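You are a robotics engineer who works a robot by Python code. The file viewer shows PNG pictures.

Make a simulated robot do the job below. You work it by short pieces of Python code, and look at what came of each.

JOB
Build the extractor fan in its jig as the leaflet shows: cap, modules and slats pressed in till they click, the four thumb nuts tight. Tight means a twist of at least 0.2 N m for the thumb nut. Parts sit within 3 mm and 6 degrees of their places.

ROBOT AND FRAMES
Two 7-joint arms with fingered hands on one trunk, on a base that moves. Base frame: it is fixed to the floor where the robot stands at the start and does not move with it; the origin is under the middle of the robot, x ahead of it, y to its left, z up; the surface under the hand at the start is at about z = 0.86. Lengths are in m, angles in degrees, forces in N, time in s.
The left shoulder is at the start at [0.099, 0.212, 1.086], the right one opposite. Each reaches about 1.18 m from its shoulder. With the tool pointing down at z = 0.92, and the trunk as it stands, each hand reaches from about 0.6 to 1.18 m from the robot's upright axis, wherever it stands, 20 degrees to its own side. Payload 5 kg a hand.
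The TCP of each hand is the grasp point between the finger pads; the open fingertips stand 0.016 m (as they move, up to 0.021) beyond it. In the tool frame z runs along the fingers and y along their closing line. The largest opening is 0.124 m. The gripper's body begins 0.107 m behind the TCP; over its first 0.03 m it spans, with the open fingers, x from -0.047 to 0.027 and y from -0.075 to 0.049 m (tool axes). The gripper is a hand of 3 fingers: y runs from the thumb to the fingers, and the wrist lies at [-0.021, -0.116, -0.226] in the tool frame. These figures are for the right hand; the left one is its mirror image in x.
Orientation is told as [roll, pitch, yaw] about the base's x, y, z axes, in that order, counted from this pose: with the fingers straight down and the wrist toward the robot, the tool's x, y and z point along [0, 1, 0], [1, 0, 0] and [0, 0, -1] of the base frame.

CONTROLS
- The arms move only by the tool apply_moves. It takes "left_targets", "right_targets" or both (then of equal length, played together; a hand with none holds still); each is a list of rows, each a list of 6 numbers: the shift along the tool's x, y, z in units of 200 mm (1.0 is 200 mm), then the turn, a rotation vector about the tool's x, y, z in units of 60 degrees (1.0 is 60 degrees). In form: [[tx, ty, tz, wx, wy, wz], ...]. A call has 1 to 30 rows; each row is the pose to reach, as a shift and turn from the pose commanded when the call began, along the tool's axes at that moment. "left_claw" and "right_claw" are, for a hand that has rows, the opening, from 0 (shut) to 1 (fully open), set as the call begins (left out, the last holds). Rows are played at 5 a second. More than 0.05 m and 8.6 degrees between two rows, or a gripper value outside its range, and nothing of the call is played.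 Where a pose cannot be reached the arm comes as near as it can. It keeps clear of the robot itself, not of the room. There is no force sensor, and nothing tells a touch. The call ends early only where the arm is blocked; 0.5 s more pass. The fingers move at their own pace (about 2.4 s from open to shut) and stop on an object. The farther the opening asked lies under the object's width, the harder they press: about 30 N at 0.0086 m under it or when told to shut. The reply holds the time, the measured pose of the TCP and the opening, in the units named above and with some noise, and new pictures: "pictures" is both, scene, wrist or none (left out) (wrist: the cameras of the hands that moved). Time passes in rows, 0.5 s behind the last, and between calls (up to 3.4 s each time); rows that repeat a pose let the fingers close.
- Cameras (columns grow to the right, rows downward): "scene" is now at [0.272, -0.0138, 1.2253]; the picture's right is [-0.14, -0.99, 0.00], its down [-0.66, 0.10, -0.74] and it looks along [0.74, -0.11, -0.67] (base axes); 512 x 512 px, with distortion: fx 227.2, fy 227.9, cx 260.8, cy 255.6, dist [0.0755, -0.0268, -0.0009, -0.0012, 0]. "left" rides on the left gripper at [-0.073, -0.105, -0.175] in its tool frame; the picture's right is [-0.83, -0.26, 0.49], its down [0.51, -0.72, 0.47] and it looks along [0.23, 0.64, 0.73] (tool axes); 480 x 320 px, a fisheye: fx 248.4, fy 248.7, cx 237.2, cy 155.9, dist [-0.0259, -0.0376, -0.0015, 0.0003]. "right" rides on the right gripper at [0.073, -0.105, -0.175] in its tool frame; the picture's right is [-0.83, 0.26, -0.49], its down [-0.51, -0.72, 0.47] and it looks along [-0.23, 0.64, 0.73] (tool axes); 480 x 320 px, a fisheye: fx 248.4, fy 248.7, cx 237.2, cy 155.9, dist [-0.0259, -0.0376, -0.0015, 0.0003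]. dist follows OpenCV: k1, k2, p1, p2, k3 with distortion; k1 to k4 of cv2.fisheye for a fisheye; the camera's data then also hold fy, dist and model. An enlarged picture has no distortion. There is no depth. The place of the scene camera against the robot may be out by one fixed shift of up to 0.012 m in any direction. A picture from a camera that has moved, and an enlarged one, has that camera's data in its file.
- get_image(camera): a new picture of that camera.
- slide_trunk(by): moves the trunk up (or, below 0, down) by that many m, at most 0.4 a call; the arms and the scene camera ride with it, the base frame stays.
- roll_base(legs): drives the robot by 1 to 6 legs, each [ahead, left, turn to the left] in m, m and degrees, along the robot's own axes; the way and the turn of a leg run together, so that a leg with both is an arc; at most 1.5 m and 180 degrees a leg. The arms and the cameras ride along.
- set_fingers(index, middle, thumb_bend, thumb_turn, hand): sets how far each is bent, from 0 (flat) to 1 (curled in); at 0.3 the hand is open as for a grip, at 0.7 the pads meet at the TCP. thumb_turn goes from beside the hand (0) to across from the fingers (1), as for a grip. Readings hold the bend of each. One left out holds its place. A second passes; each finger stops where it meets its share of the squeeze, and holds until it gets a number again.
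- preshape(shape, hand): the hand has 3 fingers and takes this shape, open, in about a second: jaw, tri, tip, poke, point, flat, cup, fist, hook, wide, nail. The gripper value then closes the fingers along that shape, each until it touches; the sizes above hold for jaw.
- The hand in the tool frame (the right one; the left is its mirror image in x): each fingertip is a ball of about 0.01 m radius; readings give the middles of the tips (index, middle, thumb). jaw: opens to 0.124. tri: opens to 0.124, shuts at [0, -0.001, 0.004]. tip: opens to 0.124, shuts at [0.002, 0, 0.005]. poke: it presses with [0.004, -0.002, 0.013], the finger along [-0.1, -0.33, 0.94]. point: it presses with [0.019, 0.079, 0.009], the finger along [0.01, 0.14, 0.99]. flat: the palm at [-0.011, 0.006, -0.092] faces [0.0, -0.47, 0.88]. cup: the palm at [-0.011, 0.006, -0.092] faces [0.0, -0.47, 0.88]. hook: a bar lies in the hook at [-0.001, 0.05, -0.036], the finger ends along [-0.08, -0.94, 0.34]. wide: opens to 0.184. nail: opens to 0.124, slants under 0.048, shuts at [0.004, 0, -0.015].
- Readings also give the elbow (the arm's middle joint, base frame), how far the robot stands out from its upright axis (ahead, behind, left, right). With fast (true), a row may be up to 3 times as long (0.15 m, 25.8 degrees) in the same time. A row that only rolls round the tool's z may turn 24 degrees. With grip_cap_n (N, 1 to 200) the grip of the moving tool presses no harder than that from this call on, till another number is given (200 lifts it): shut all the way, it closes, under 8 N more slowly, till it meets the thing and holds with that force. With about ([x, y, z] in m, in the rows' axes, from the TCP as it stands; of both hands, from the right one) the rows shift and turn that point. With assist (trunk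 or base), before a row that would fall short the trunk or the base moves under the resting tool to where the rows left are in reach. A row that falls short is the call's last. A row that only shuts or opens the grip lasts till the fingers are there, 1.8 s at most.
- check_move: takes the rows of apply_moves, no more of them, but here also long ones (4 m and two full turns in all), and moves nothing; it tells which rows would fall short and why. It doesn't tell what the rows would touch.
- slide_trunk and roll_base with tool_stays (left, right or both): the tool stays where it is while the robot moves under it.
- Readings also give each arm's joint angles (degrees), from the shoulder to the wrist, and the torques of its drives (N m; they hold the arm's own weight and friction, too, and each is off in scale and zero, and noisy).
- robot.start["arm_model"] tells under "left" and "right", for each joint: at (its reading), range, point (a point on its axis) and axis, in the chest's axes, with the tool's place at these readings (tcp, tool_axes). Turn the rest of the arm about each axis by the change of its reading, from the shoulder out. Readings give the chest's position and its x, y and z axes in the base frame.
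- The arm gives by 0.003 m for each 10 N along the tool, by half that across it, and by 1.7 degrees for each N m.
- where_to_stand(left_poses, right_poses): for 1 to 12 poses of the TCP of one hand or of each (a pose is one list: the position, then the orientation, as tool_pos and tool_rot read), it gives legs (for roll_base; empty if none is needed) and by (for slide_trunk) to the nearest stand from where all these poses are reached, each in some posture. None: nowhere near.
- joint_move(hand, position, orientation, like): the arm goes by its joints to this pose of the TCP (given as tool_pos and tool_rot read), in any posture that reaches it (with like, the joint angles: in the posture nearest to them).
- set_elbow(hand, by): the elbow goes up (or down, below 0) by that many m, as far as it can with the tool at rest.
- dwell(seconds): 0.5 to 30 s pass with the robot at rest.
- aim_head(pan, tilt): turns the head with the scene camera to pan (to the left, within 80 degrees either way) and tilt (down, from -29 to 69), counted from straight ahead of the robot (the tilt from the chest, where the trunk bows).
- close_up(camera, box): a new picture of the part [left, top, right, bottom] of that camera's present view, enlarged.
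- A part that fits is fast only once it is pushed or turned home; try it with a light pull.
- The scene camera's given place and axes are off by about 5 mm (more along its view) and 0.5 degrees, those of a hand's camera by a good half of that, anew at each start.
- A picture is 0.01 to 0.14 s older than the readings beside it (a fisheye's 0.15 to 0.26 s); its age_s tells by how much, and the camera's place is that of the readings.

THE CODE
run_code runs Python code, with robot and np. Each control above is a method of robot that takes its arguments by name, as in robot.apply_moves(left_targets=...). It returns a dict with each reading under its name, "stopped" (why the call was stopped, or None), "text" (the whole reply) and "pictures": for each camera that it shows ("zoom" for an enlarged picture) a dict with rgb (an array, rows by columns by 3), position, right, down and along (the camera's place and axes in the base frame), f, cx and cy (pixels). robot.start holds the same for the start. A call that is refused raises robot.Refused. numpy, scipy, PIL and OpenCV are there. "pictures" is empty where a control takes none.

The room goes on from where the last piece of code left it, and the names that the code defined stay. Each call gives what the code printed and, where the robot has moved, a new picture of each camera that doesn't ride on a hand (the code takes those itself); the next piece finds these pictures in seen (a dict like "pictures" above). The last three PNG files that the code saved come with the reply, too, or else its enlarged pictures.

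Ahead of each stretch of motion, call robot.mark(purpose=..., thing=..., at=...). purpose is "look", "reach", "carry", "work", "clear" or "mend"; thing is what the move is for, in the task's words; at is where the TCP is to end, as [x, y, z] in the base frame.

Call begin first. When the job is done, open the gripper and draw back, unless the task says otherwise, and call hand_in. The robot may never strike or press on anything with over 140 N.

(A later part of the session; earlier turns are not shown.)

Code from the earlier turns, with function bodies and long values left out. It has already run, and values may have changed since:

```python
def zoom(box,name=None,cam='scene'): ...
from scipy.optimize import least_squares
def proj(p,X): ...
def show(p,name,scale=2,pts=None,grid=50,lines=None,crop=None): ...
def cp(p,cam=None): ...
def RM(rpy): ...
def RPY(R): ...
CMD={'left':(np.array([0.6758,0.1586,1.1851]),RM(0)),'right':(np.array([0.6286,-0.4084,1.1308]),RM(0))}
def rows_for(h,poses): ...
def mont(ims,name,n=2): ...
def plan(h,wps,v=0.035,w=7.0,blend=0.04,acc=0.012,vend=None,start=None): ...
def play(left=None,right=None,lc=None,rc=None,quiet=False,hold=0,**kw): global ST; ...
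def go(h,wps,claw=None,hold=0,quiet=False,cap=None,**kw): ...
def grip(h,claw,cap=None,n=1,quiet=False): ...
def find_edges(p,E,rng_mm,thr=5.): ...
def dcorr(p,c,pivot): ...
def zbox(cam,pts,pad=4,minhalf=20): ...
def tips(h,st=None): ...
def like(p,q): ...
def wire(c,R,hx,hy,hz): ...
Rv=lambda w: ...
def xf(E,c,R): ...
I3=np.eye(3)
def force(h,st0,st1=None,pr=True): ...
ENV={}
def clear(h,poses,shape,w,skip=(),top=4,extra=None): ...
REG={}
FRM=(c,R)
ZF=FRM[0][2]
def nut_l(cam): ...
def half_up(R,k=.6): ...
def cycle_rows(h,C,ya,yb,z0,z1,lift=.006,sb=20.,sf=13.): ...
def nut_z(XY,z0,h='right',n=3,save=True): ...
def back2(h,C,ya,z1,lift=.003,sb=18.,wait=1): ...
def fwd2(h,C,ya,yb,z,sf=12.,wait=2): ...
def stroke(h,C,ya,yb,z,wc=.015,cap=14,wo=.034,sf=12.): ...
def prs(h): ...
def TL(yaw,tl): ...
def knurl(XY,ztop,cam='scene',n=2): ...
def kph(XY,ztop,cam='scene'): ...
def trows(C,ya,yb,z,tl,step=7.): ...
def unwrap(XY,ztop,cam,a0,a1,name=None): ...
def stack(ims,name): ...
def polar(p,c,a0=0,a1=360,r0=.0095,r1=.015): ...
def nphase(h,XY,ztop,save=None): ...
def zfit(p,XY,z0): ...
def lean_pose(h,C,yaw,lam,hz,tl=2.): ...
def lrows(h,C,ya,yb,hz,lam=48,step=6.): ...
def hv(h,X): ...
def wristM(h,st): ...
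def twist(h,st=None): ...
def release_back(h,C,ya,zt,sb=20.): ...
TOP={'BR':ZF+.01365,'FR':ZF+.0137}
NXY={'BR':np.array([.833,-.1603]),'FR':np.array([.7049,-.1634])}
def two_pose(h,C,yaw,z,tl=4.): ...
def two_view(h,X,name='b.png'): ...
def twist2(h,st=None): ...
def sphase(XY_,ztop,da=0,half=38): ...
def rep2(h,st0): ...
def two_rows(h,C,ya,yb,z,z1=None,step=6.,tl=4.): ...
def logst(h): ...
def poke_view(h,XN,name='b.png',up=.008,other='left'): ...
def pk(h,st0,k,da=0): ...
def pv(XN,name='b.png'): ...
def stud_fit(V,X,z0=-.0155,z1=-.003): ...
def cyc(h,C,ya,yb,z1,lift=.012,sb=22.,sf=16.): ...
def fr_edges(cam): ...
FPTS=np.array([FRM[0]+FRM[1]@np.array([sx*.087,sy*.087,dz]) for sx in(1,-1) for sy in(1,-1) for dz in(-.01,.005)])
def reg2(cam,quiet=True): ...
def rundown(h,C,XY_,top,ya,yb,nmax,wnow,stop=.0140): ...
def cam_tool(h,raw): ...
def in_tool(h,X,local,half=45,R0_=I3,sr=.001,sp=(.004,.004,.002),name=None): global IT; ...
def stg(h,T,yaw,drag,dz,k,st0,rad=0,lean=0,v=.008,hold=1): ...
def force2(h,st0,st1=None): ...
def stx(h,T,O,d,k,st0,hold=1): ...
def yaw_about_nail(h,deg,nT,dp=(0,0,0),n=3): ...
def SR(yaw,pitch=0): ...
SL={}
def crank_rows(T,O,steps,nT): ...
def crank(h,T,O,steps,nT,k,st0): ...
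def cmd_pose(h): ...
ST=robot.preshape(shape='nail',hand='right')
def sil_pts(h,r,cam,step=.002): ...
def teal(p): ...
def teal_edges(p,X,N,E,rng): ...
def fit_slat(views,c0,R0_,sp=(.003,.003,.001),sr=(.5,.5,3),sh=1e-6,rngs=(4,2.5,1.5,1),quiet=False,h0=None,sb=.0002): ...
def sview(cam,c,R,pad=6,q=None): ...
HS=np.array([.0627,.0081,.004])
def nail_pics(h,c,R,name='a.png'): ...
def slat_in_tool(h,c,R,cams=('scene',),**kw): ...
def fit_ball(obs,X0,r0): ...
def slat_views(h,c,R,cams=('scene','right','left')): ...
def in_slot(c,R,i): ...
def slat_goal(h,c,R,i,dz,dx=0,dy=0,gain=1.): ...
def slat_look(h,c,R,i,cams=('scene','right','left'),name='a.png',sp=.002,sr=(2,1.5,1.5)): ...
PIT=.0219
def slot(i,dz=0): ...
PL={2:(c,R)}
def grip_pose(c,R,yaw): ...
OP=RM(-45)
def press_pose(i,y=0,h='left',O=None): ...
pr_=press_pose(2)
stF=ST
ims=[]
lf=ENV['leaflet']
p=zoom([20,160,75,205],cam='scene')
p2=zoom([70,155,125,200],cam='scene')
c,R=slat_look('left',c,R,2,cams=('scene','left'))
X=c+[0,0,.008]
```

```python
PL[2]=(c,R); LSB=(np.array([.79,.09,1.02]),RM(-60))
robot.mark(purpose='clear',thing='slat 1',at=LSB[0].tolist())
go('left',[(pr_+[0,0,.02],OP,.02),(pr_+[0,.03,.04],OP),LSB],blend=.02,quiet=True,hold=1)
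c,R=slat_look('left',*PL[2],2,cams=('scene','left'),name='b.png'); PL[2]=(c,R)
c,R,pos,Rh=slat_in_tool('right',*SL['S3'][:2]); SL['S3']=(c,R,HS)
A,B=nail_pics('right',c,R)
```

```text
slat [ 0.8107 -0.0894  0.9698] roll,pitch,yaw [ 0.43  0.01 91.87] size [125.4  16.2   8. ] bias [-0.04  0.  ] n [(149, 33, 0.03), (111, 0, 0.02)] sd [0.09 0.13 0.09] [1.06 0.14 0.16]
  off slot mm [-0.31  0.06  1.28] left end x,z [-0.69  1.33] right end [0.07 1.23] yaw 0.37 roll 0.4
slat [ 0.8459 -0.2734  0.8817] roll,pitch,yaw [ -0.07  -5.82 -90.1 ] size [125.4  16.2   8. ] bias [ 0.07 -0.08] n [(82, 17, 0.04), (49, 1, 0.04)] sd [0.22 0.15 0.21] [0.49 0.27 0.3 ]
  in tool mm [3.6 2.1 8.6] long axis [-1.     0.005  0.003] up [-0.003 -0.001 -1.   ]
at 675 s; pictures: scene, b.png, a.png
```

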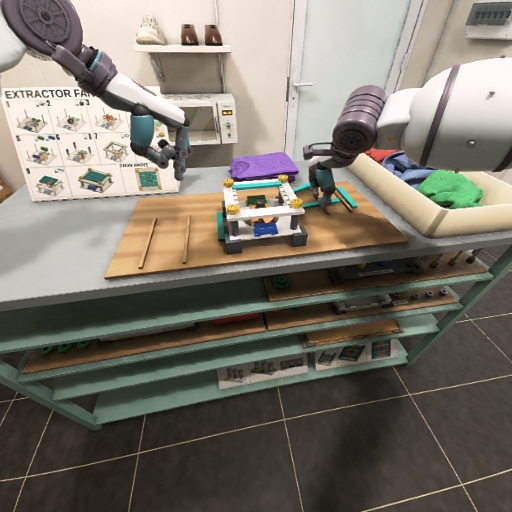

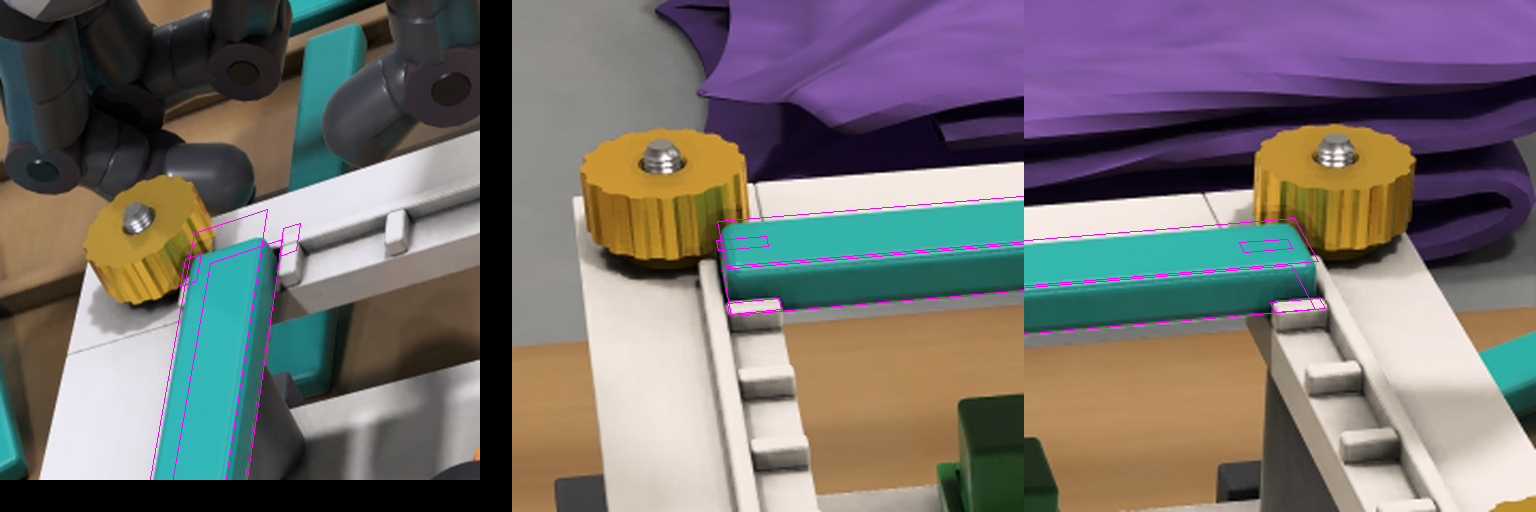

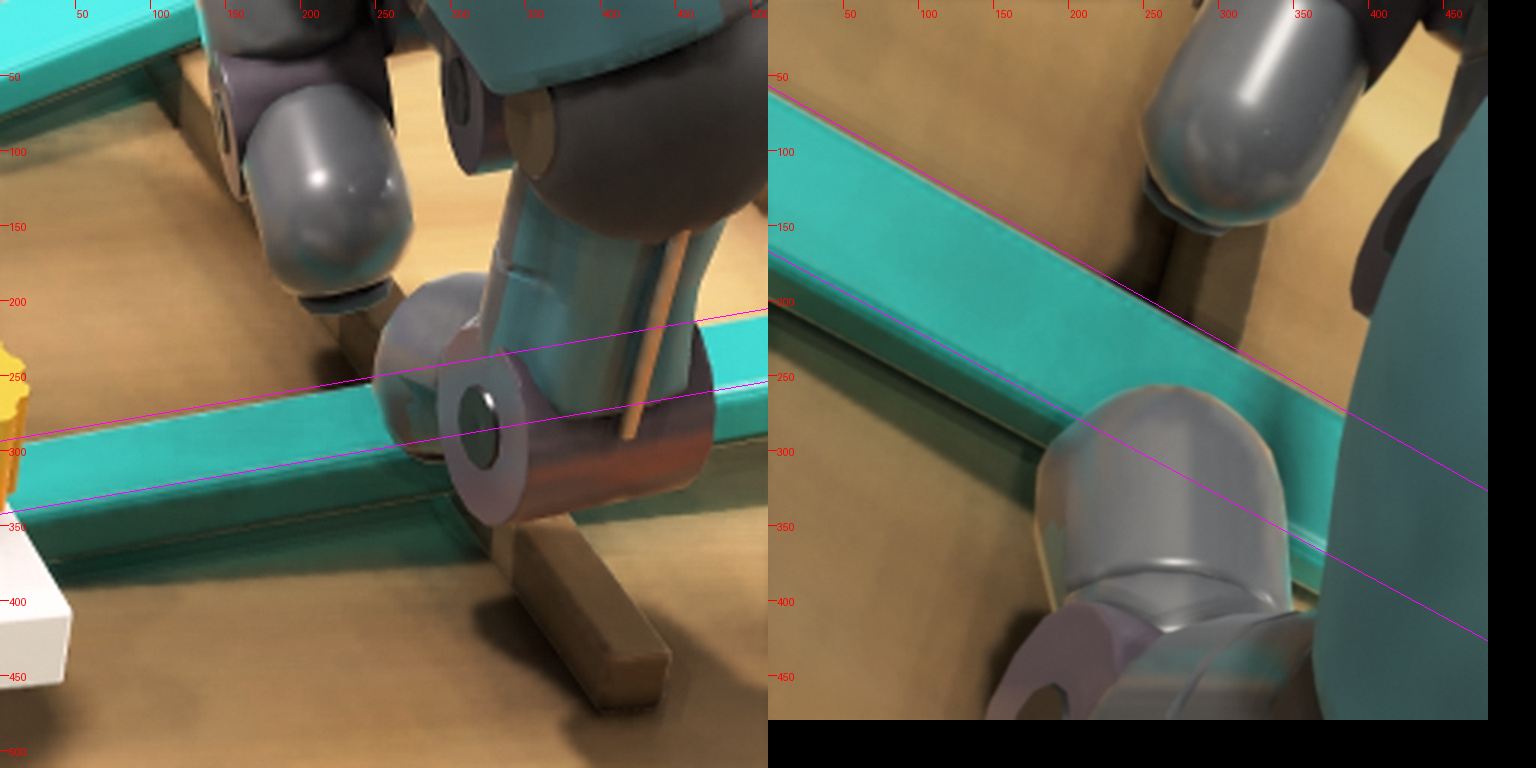

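```python
def balls_rel(A,B,h,c,R,ia,ib,ta,tb):
    dA=lambda l:[(x/1.5,y/1.5) for x,y in l]; dB=lambda l:[((x-768)/1.5,y/1.5) for x,y in l]
    V=[sview(h,c,R),sview('scene',c,R)]; A2=like(A,V[1]);B2=like(B,V[0]); c,R=fit_slat(V,c,R,sp=.003,quiet=True); t=tips(h); Rh=CMD[h][1]; out=[]
    for nm,o,X0,r0 in (('index',[(A2,dA(ia)),(B2,dB(ib))],t[0],9.75),('thumb',[(A2,dA(ta)),(B2,dB(tb))],t[2],11.5)):
        Xb,rb=fit_ball(o,X0,r0); out.append(Rh.T@(c-Xb)*1000); print(nm,'slat centre from ball, tool axes',out[-1].round(1),'r',round(rb,1))
    print('mean',np.mean(out,0).round(1),'(S1 grip: [0.7 -0.2 10.4])'); return np.mean(out,0)
m=balls_rel(A,B,'right',c,R,[(262,255),(275,280),(300,293),(335,292),(370,283),(395,268),(410,235)],[(1140,135),(1147,170),(1165,198),(1200,218),(1235,226),(1270,218),(1298,195)],
 [(375,365),(380,335),(400,300),(430,280),(465,272),(380,410),(400,445)],[(1037,475),(1060,435),(1100,402),(1160,385),(1215,395),(1255,425),(1280,475)])
```

```text
index slat centre from ball, tool axes [  0.  -21.   19.7] r 9.6
thumb slat centre from ball, tool axes [ 3.1 22.3 21.7] r 11.5
mean [ 1.6  0.7 20.7] (S1 grip: [0.7 -0.2 10.4])
at 675 s; pictures: 3072_zoom.png, 3074_zoom.png
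```

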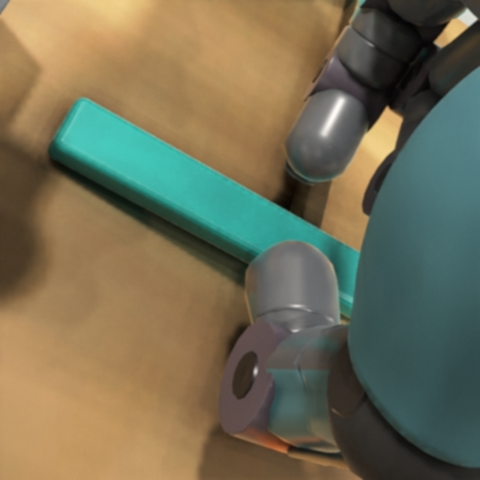

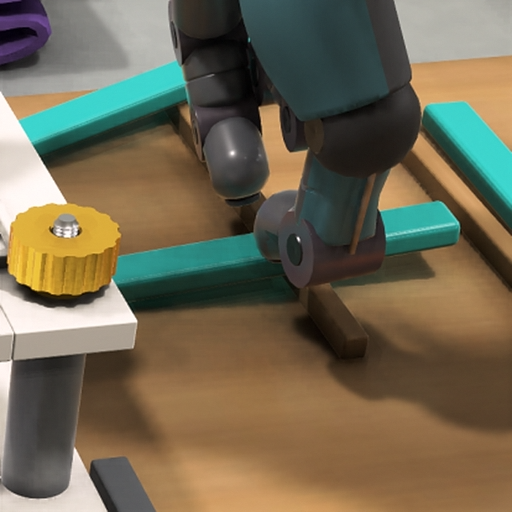

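```python
p,Rg=CMD['right']; tg=p+Rg@np.array([.6,1.3,11.0])*1e-3
robot.mark(purpose='reach',thing='slat 2',at=tg.tolist())
go('right',[(tg,Rg)],v=.005,hold=0,quiet=True); st0=ST
grip('right',0,cap=7,n=1,quiet=True); prs('right'); force('right',st0)
c,R,pos,Rh=slat_in_tool('right',c,R)
A,B=nail_pics('right',c,R)
```

```text
t 677.3 err [-1.1  0.9 -0.6] [-6.0, 0.1, -0.4] w 0.01 tips [[6.5, 14.2, -13.6], [3.2, -17.9, -16.2]]
force on hand [0.6 0.1 0.2] resid [ 0.4   0.51 -0.24  0.24  0.01 -0.1  -0.08]
slat [ 0.8431 -0.2737  0.8829] roll,pitch,yaw [ -0.28  -6.21 -88.64] size [125.4  16.2   8. ] bias [0.18 0.01] n [(63, 17, 0.05), (61, 17, 0.04)] sd [0.25 0.15 0.23] [0.49 0.21 0.24]
  in tool mm [ 2.6 -1.4 -3.5] long axis [-1.     0.03  -0.004] up [ 0.004 -0.    -1.   ]
at 677 s; pictures: scene, a.png
```

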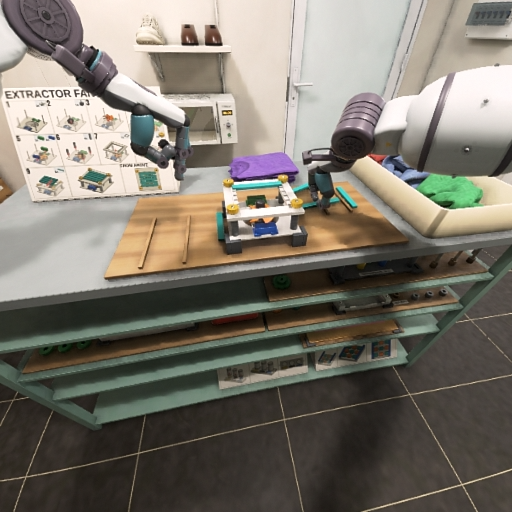

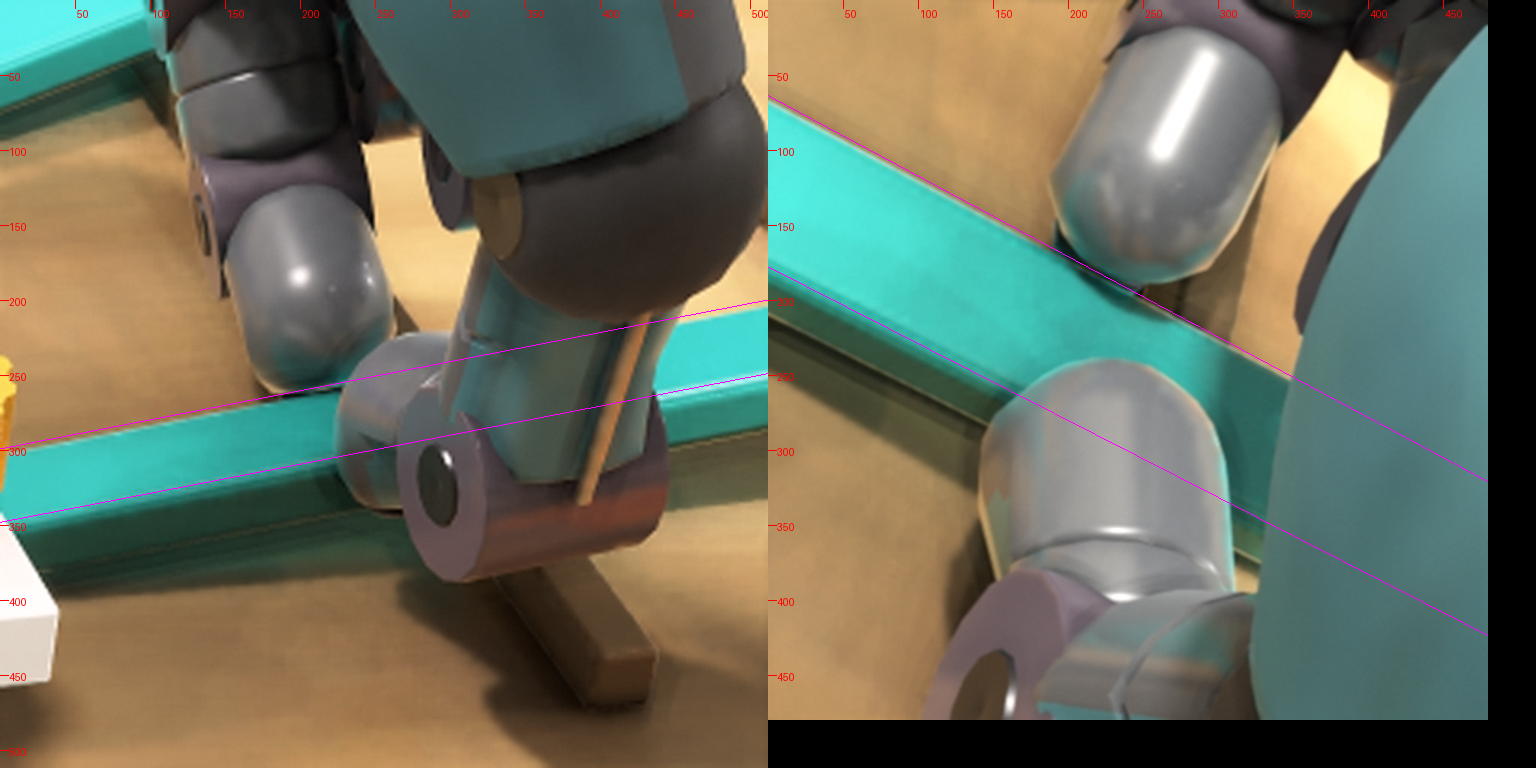

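```python
# hand pose for a slot, from the first placing: commanded pose against registered slat
OFF=np.array([.0045,-.0038,-.0048]); OS=RM([2.0,0,1.4])
def over_slot(i,dz,pitch=0,dy=0):
    c0=slot(i,dz)[0]; dR=Rv(FRM[1][:,1]*np.radians(pitch)); return c0+dR@(OFF+[0,dy,0]),dR@OS
pp,Rp_=over_slot(1,.016,-4,dy=.001); print(pp,RPY(Rp_))
robot.mark(purpose='carry',thing='slat 2',at=over_slot(1,.002)[0].tolist())
p0,Rg=CMD['right']
w=[(p0+[0,0,.025],Rg,.008),(p0+[-.01,-.005,.125],RM([-2,-2,0])),(pp+[0,-.03,.028],Rp_),(pp+[0,0,.018],Rp_),(pp,Rp_,.012)]
rows=plan('right',w,v=.03,blend=.03); print(len(rows),robot.check_move(right_targets=rows_for('right',rows))['text'].split('\n')[0])
SX=np.array([[x+.003,0,-.0035,.009] for x in np.linspace(-.056,.056,15)])
print(clear('right',rows[4:],'nail',.011,skip=('S3','S1','board'),extra=SX))
play(right=rows,hold=2,quiet=True); prs('right')
c,R=slot(1,.016); V=slat_views('right',c,R); print({k:(REG[k]['reg'][:3]*1000).round(1) for k in REG}); c,R=fit_slat(V,c,R,sp=.003,sr=(3,3,2),rngs=(5,3,2,1.3,.8)); in_slot(c,R,1)
mont([show(p,None,1,lines=wire(c,R,*HS)+wire(FRM[0],FRM[1],.085,.085,0)[:1],grid=0) for p in V],'a.png',n=3)
```

```text
[ 0.7939 -0.0928  0.9801] [ 2.0072 -4.      1.404 ]
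16 every row is in reach
ribs-1 4.2 (row 11, [-0.053  0.    -0.004]); frameB 5.7 (row 11, [0.003 0.019 0.011]); rail-1 6.0 (row 11, [-0.053  0.    -0.004]); ribs1 8.1 (row 11, [ 0.059  0.    -0.004])
t 681.1 err [-2.9 -0.3 -2.8] [2.0, -3.8, 1.7] w 0.0096 tips [[6.5, 14.2, -13.6], [3.2, -17.9, -16.2]]
{'left': array([ 1.2, -2.4, -1. ]), 'right': array([ 0.7, -2.9, -1.1]), 'scene': array([-0.7, -1.5,  1.1])}
slat [ 0.7881 -0.0907  0.9825] roll,pitch,yaw [-5.3   0.4  94.21] size [125.4  16.2   8. ] bias [ 0.13 -0.03 -0.07] n [(95, 21, 0.07), (47, 18, 0.09), (70, 31, 0.06)] sd [0.16 0.13 0.12] [1.25 0.12 0.14]
  off slot mm [-1.01 -0.64 13.97] left end x,z [-3.8  13.63] right end [ 1.78 14.32] yaw 2.71 roll -5.3
at 681 s; pictures: scene, a.png
```

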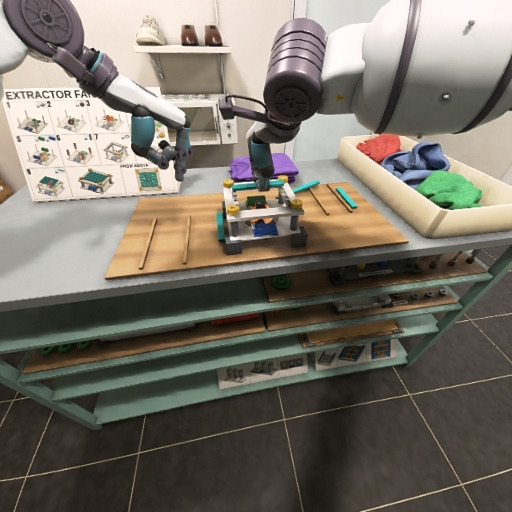

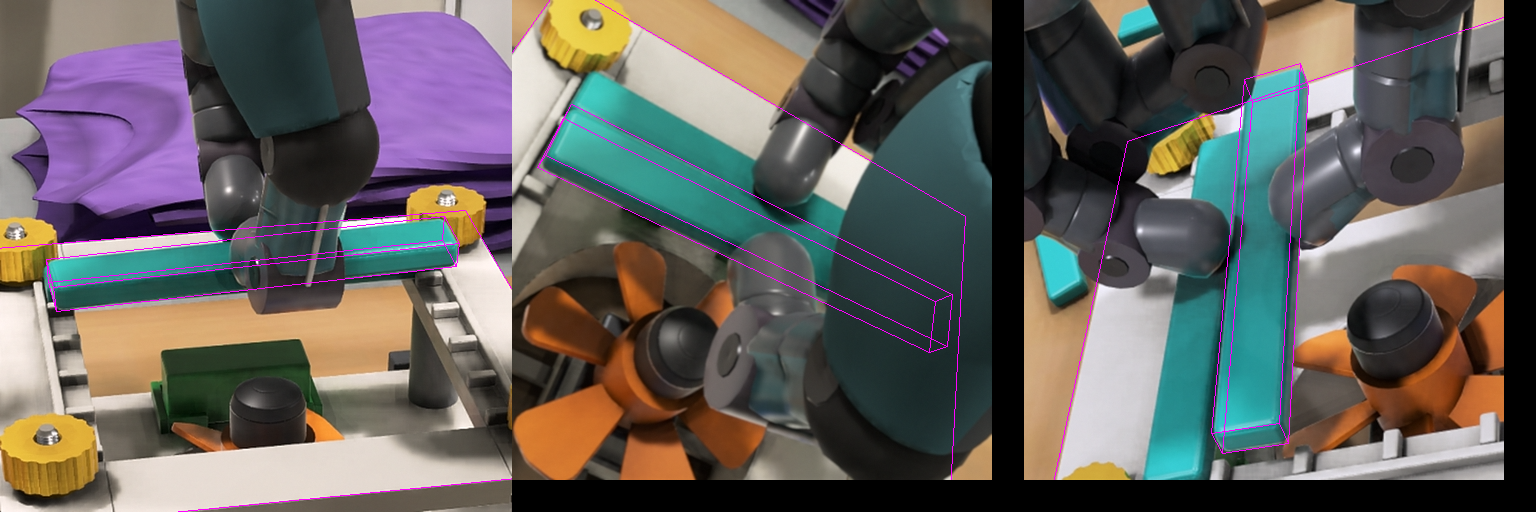

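```python
g,(c,R)=slat_goal('right',c,R,1,.0065)
go('right',[(g[0],g[1])],v=.004,hold=2,quiet=True); st0=ST
c,R=slat_look('right',c,R,1); print({k:(REG[k]['reg'][:3]*1000).round(1) for k in REG})
```

```text
slat [ 0.7891 -0.0906  0.9769] roll,pitch,yaw [-6.26  0.16 92.29] size [125.4  16.2   8. ] bias [ 0.05  0.04 -0.01] n [(75, 26, 0.1), (42, 14, 0.12), (49, 31, 0.11)] sd [0.21 0.13 0.17] [1.29 0.18 0.2 ]
  off slot mm [-0.02 -0.62  8.37] left end x,z [-0.83  8.27] right end [0.78 8.47] yaw 0.78 roll -6.2
{'left': array([ 1.4, -2.1, -1.3]), 'right': array([ 0.8, -2.6, -4.5]), 'scene': array([-0.5, -1.6,  0.9])}
at 682 s; pictures: scene, a.png
```

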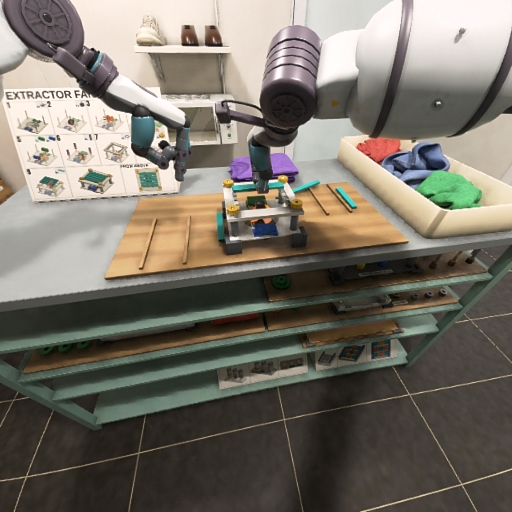

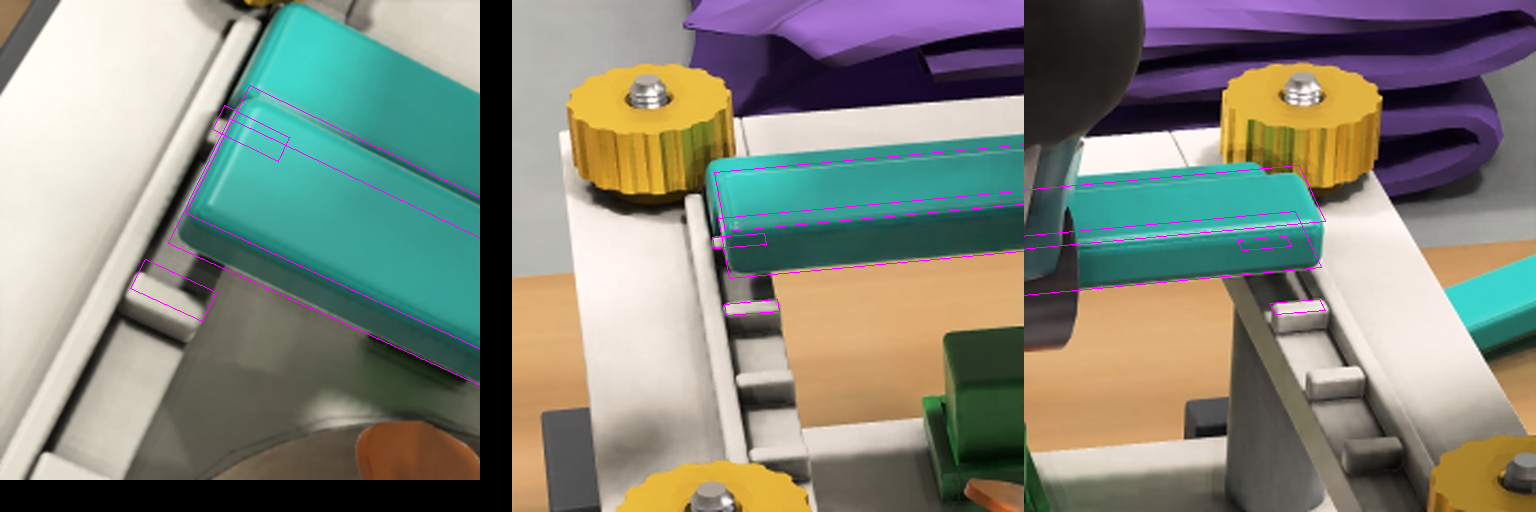

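```python
def nut_edges(cam):
    return np.vstack([xf(nut_l(np.array(cam)-np.r_[NXY[k],TOP[k]]),np.r_[NXY[k]+[.0002,.0002],ZF+.0141],I3)[::2] for k in NXY])
def rib_edges(cam):
    E=[]
    for x in (-1.5,-.5,.5,1.5):
        for s in(1,-1):
            for e in(1,-1):
                for y in (.057,.059,.061): E.append([PIT*x+e*.0018,s*y,.0035,0,1,0,e,0,0,0])
    return xf(np.array(E,float),*FRM)
def unmasked(p,E):
    u=np.round(proj(p,E[:,:3]-E[:,6:9]*.0012)).astype(int); H,W_=p['rgb'].shape[:2]; u=np.clip(u,0,[W_-1,H-1]); I=p['rgb'][u[:,1],u[:,0]].astype(float)
    return E[(np.minimum(I[:,1],I[:,2])-I[:,0]<12)&(I.max(1)>60)]
def reg2(cam,quiet=True):
    j=zbox(cam,FPTS); p0=cp(j); pv_=FRM[0]; sig=np.array([.002,.002,.002,.002,.002,.006,.0003]); EF=fr_edges(p0['position']); EN=nut_edges(p0['position']); ER=rib_edges(p0['position'])
    def run(E,x0,rngs):
        def model(x,i):
            E2=E.copy(); E2[:,:3]+=E[:,6:9]*E[:,9:10]*x[6]; return dcorr(p0,x[:6],pv_),E2
        x=x0.copy()
        for rg in rngs:
            u,n,w,m=find_edges(*model(x,0),rg,5.); k=w>0; cc=max(.25,rg/4)
            def f(y):
                p,E2=model(y*sig,0); r=(((proj(p,E2[:,:3])-u)*n).sum(1)*m)[k]; return np.r_[np.sign(r)*np.sqrt(np.log1p((r/cc)**2))*cc/.25*.6,y]
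            s=least_squares(f,x/sig,max_nfev=20); x=s.x*sig
        return x,int((np.abs(s.fun[:-7])<.55).sum())
    EA=np.vstack([EF,EN]); best=None
    starts=[np.zeros(7)]+([np.r_[REG[cam]['reg'],0]] if cam in REG else [])+([] if cam=='scene' else [np.r_[d,0,0,0,0] for d in np.vstack([I3,-I3])*.003])
    for x0 in starts:
        x,n=run(unmasked(dcorr(p0,x0[:6],pv_),EA),x0,(3,2,1.2))
        if best is None or n>best[1]: best=(x,n)
    x=best[0]; x,n=run(unmasked(dcorr(p0,x[:6],pv_),np.vstack([EF,ER,EN[::3]])),x,(1.2,.8))
    q=dcorr(p0,x[:6],pv_); q['reg']=x[:6]; REG[cam]=q
    if not quiet: print('reg',cam,(x[:3]*1000).round(1),np.degrees(x[3:6]).round(2),best[1],n)
    return q
import time; t0=time.time()
for cm in('scene','right','left'): reg2(cm,False)
print(time.time()-t0)
c,R=slat_look('right',c,R,1)
```

```text
reg scene [-0.4 -1.5  0.8] [-0.08  0.03  0.25] 198 142
reg right [ 0.5 -2.6 -1.4] [-0.03 -0.05  0.12] 118 103
reg left [ 1.4 -1.9 -1.1] [-0.07  0.06  0.37] 161 136
6.770374536514282
slat [ 0.7903 -0.0906  0.9765] roll,pitch,yaw [-8.56  0.62 91.3 ] size [125.4  16.2   8. ] bias [ 0.12 -0.12  0.02] n [(92, 25, 0.15), (44, 17, 0.06), (62, 31, 0.22)] sd [0.2  0.13 0.23] [1.53 0.2  0.16]
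  off slot mm [ 1.23 -0.59  7.94] left end x,z [1.44 7.37] right end [1.01 8.52] yaw -0.21 roll -8.5
at 682 s; pictures: a.png
```

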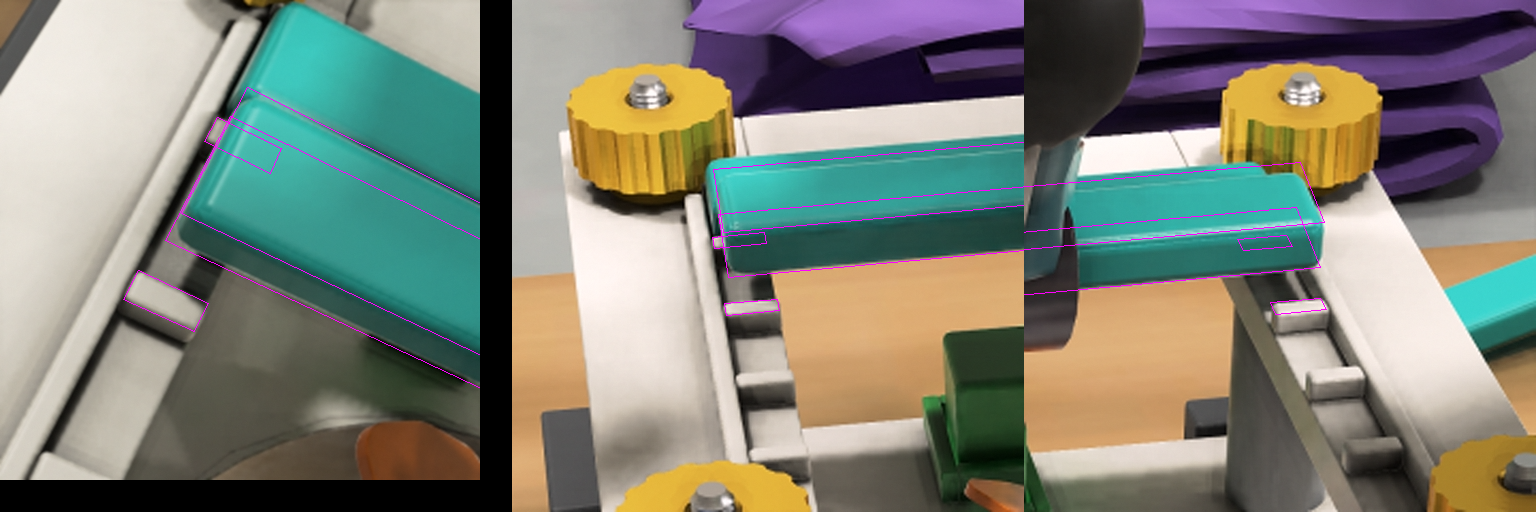

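```python
from scipy.spatial import ConvexHull
_te=teal_edges; SKIP=[None]
def teal_edges(p,X,N,E,rng):
    uf,n,k,ok=_te(p,X,N,E,rng)
    for i,(c_,R_) in PL.items():
        if i==SKIP[0]: continue
        K=np.vstack(wire(c_,R_,*(HS+.0005))[:2])
        if ((K-p['position'])@np.array(p['along'])).min()<.02: continue
        eq=ConvexHull(proj(p,K)).equations; ok&=(uf@eq[:,:2].T+eq[:,2]).max(1)>.8*k
    return uf,n,k,ok
def setroll(R,deg):
    a=R[:,0]; y=np.cross([0,0,1],a); y/=np.linalg.norm(y); return np.c_[a,y,np.cross(a,y)]@Rv(np.radians([deg,0,0]))
c,R=slat_look('right',c,setroll(R,-5),1,sr=(1,1.5,1.5))
```

```text
slat [ 0.7907 -0.0908  0.9759] roll,pitch,yaw [-5.18  0.83 91.08] size [125.4  16.2   8. ] bias [0.07 0.   0.07] n [(66, 20, 0.07), (37, 11, 0.05), (55, 18, 0.25)] sd [0.22 0.15 0.22] [0.94 0.21 0.17]
  off slot mm [ 1.65 -0.77  7.32] left end x,z [2.08 6.52] right end [1.21 8.11] yaw -0.42 roll -5.2
at 682 s; pictures: a.png
```

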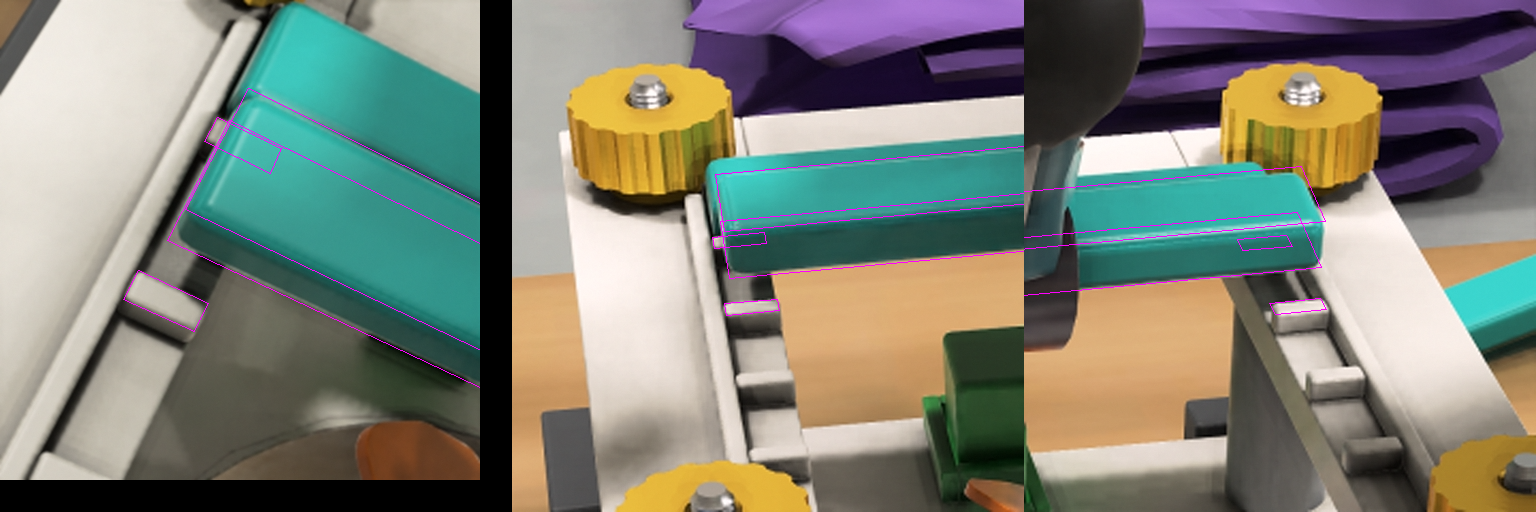

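```python
def end_views(c,R,i,cam='left',hf=22):
    q=reg2(cam,False); ims=[]
    for s in(1,-1):
        X=slot(i)[0]+FRM[1]@np.array([0,.057*s,.002]); p=like(zbox(cam,[X],minhalf=hf),q)
        ribs=[l for k in(-3,-1,1,3) for l in wire(FRM[0]+FRM[1]@np.array([PIT*(i+k/2),.059*s,.0018]),FRM[1],.00185,.004,.0018)[:1]]
        ims.append(show(p,None,1.6,lines=wire(c,R,*HS)[:2]+ribs,grid=0))
    mont(ims,'b.png')
end_views(c,R,1)
V=slat_views('right',c,R,('scene','right','left'))
for sub in ((0,1),(0,2),(1,2)):
    c2,R2=fit_slat([V[i] for i in sub],c,R,sp=.002,sr=(1,1.5,1.5),rngs=(2,1.3,.8)); in_slot(c2,R2,1)
```

```text
reg left [ 1.4 -1.9 -1.1] [-0.07  0.06  0.38] 161 137
slat [ 0.7908 -0.0907  0.9759] roll,pitch,yaw [-5.24  0.64 91.29] size [125.4  16.2   8. ] bias [ 0.04 -0.01] n [(66, 20, 0.07), (39, 11, 0.04)] sd [0.44 0.19 0.27] [0.96 0.33 0.44]
  off slot mm [ 1.73 -0.74  7.32] left end x,z [1.96 6.72] right end [1.51 7.91] yaw -0.22 roll -5.2
slat [ 0.7907 -0.0907  0.9759] roll,pitch,yaw [-5.36  0.86 91.03] size [125.4  16.2   8. ] bias [0.01 0.06] n [(66, 20, 0.08), (54, 19, 0.32)] sd [0.27 0.22 0.24] [0.94 0.22 0.21]
  off slot mm [ 1.64 -0.69  7.39] left end x,z [2.13 6.57] right end [1.15 8.2 ] yaw -0.47 roll -5.3
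slat [ 0.79   -0.0907  0.9772] roll,pitch,yaw [-5.08  0.21 91.47] size [125.4  16.2   8. ] bias [ 0.03 -0.03] n [(38, 10, 0.04), (64, 30, 0.1)] sd [0.23 0.22 0.25] [0.91 0.23 0.17]
  off slot mm [ 0.93 -0.75  8.63] left end x,z [0.97 8.47] right end [0.89 8.78] yaw -0.04 roll -5.1
at 682 s; pictures: b.png
```

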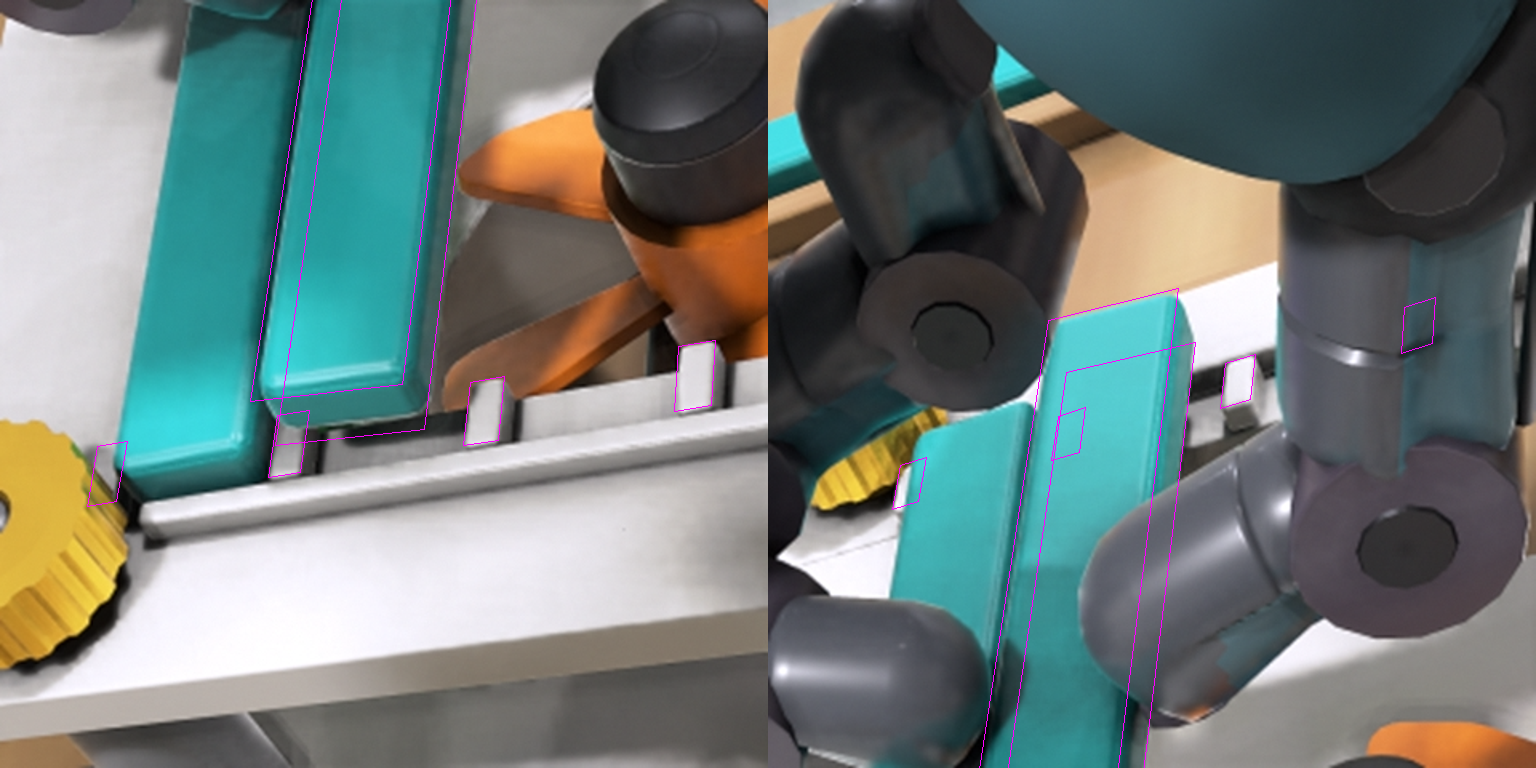

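```python
p,Rg=CMD['right']; d=np.array([-.0012,.0008,-.0052]); Rn=Rv(np.radians([.3,0,.15]))@Rg
go('right',[(p+d*[1,1,.3],Rn),(p+d,Rn)],v=.003,blend=.001,hold=1,quiet=True); force('right',st0); prs('right')
c=c+[-.0005,0,.0007]+d
c,R=slat_look('right',c,setroll(R,-5),1,sr=(1,1.5,1.5)); end_views(c,R,1)
```

```text
force on hand [-0.2  0.5  1.4] resid [-0.06  1.5  -0.08  0.11  0.05 -0.11  0.06]
t 682.7 err [-0.3  1.3  0.9] [2.7, -3.8, -0.9] w 0.0093 tips [[6.5, 14.2, -13.6], [2.9, -16.6, -16.1]]
slat [ 0.7888 -0.0889  0.973 ] roll,pitch,yaw [-5.08 -1.22 91.94] size [125.4  16.2   8. ] bias [-0.   -0.06  0.01] n [(64, 19, 0.16), (41, 13, 0.06), (67, 32, 0.12)] sd [0.19 0.15 0.18] [0.88 0.17 0.15]
  off slot mm [-0.22  1.1   4.48] left end x,z [-0.67  5.81] right end [0.23 3.16] yaw 0.44 roll -5.0
reg left [ 1.  -2.1 -1.6] [-0.08  0.06  0.37] 155 132
at 683 s; pictures: scene, a.png, b.png
```

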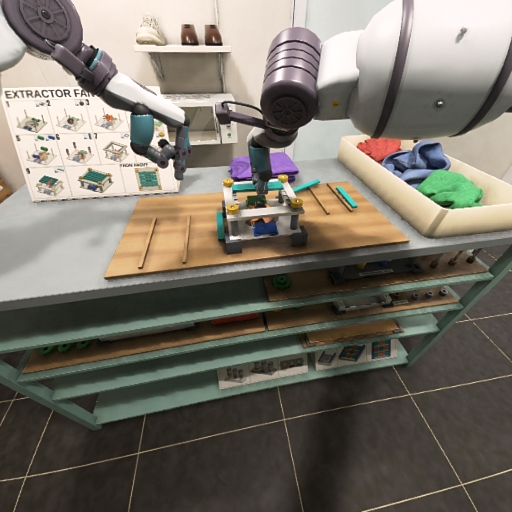

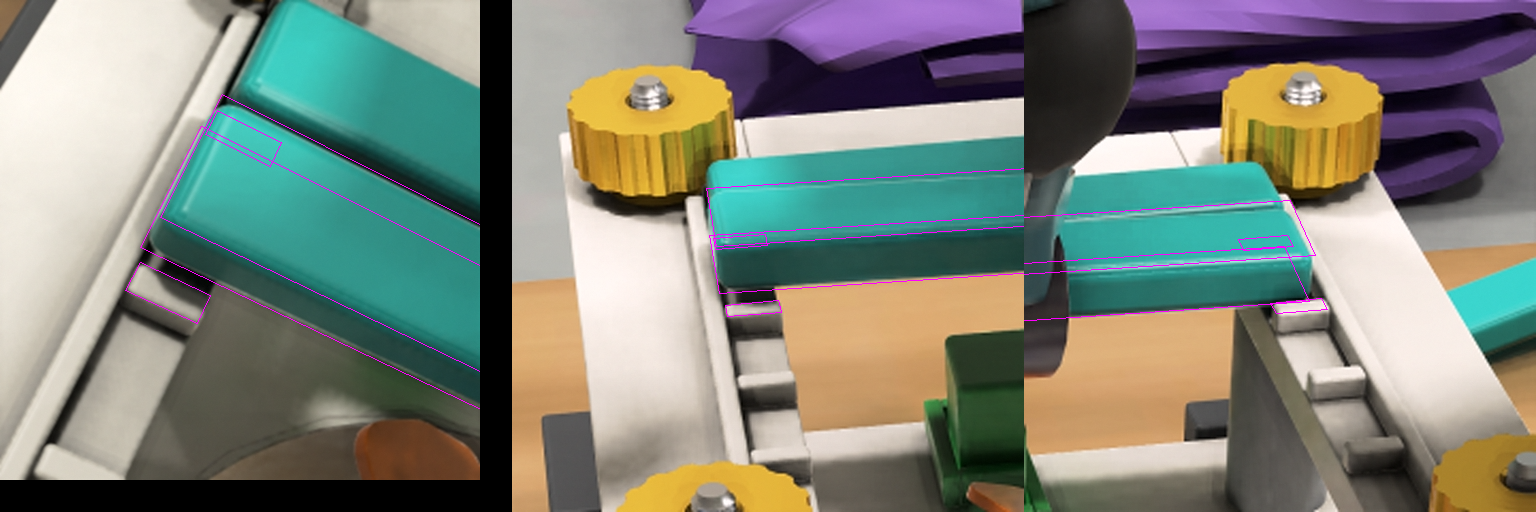

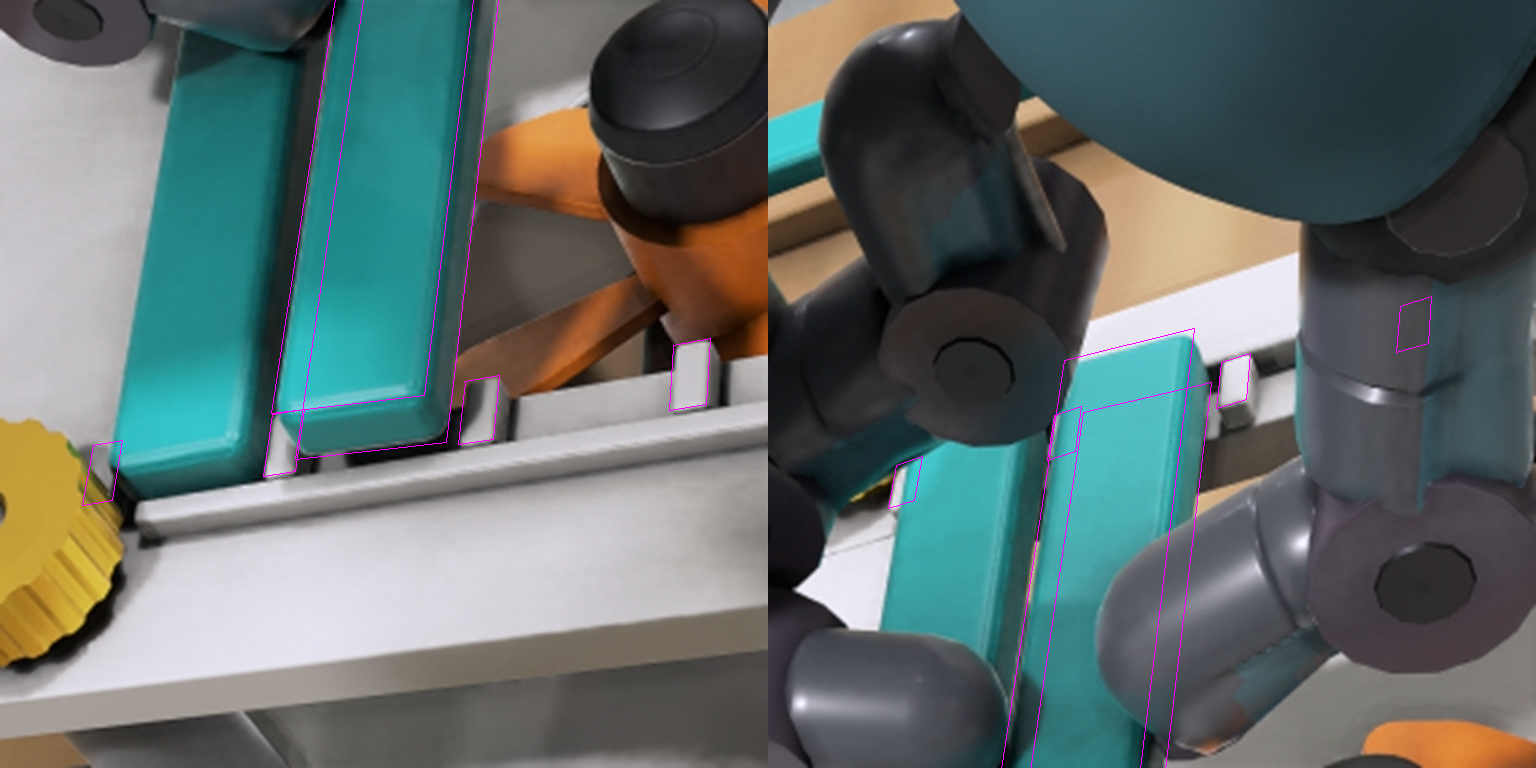

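```python
p,Rg=CMD['right']; d=np.array([.0002,-.0015,-.0008]); Rn=Rv(np.radians([-.8,0,-.3]))@Rg
go('right',[(p+d*[1,1,0],Rn),(p+d,Rn)],v=.002,blend=.0005,hold=1,quiet=True); force('right',st0); prs('right')
c,R=slat_look('right',c+d*.7,setroll(R,-5),1,sr=(1,1.5,1.5)); end_views(c,R,1)
```

```text
force on hand [-0.1  1.   3.3] resid [-0.09  0.71 -0.04  0.28 -0.   -0.04  0.03]
t 683.5 err [-1.5  0.5  0. ] [1.8, -4.2, -1.0] w 0.0093 tips [[6.5, 14.2, -13.6], [2.9, -16.6, -16.1]]
slat [ 0.7886 -0.0903  0.9721] roll,pitch,yaw [-4.5  -1.31 91.86] size [125.4  16.2   8. ] bias [ 0.03  0.01 -0.01] n [(67, 24, 0.08), (43, 14, 0.06), (62, 32, 0.1)] sd [0.18 0.14 0.17] [0.92 0.16 0.15]
  off slot mm [-0.52 -0.22  3.53] left end x,z [-0.88  4.94] right end [-0.16  2.12] yaw 0.35 roll -4.5
reg left [ 1.2 -2.2 -0.6] [-0.1   0.05  0.38] 157 139
at 684 s; pictures: scene, a.png, b.png
```

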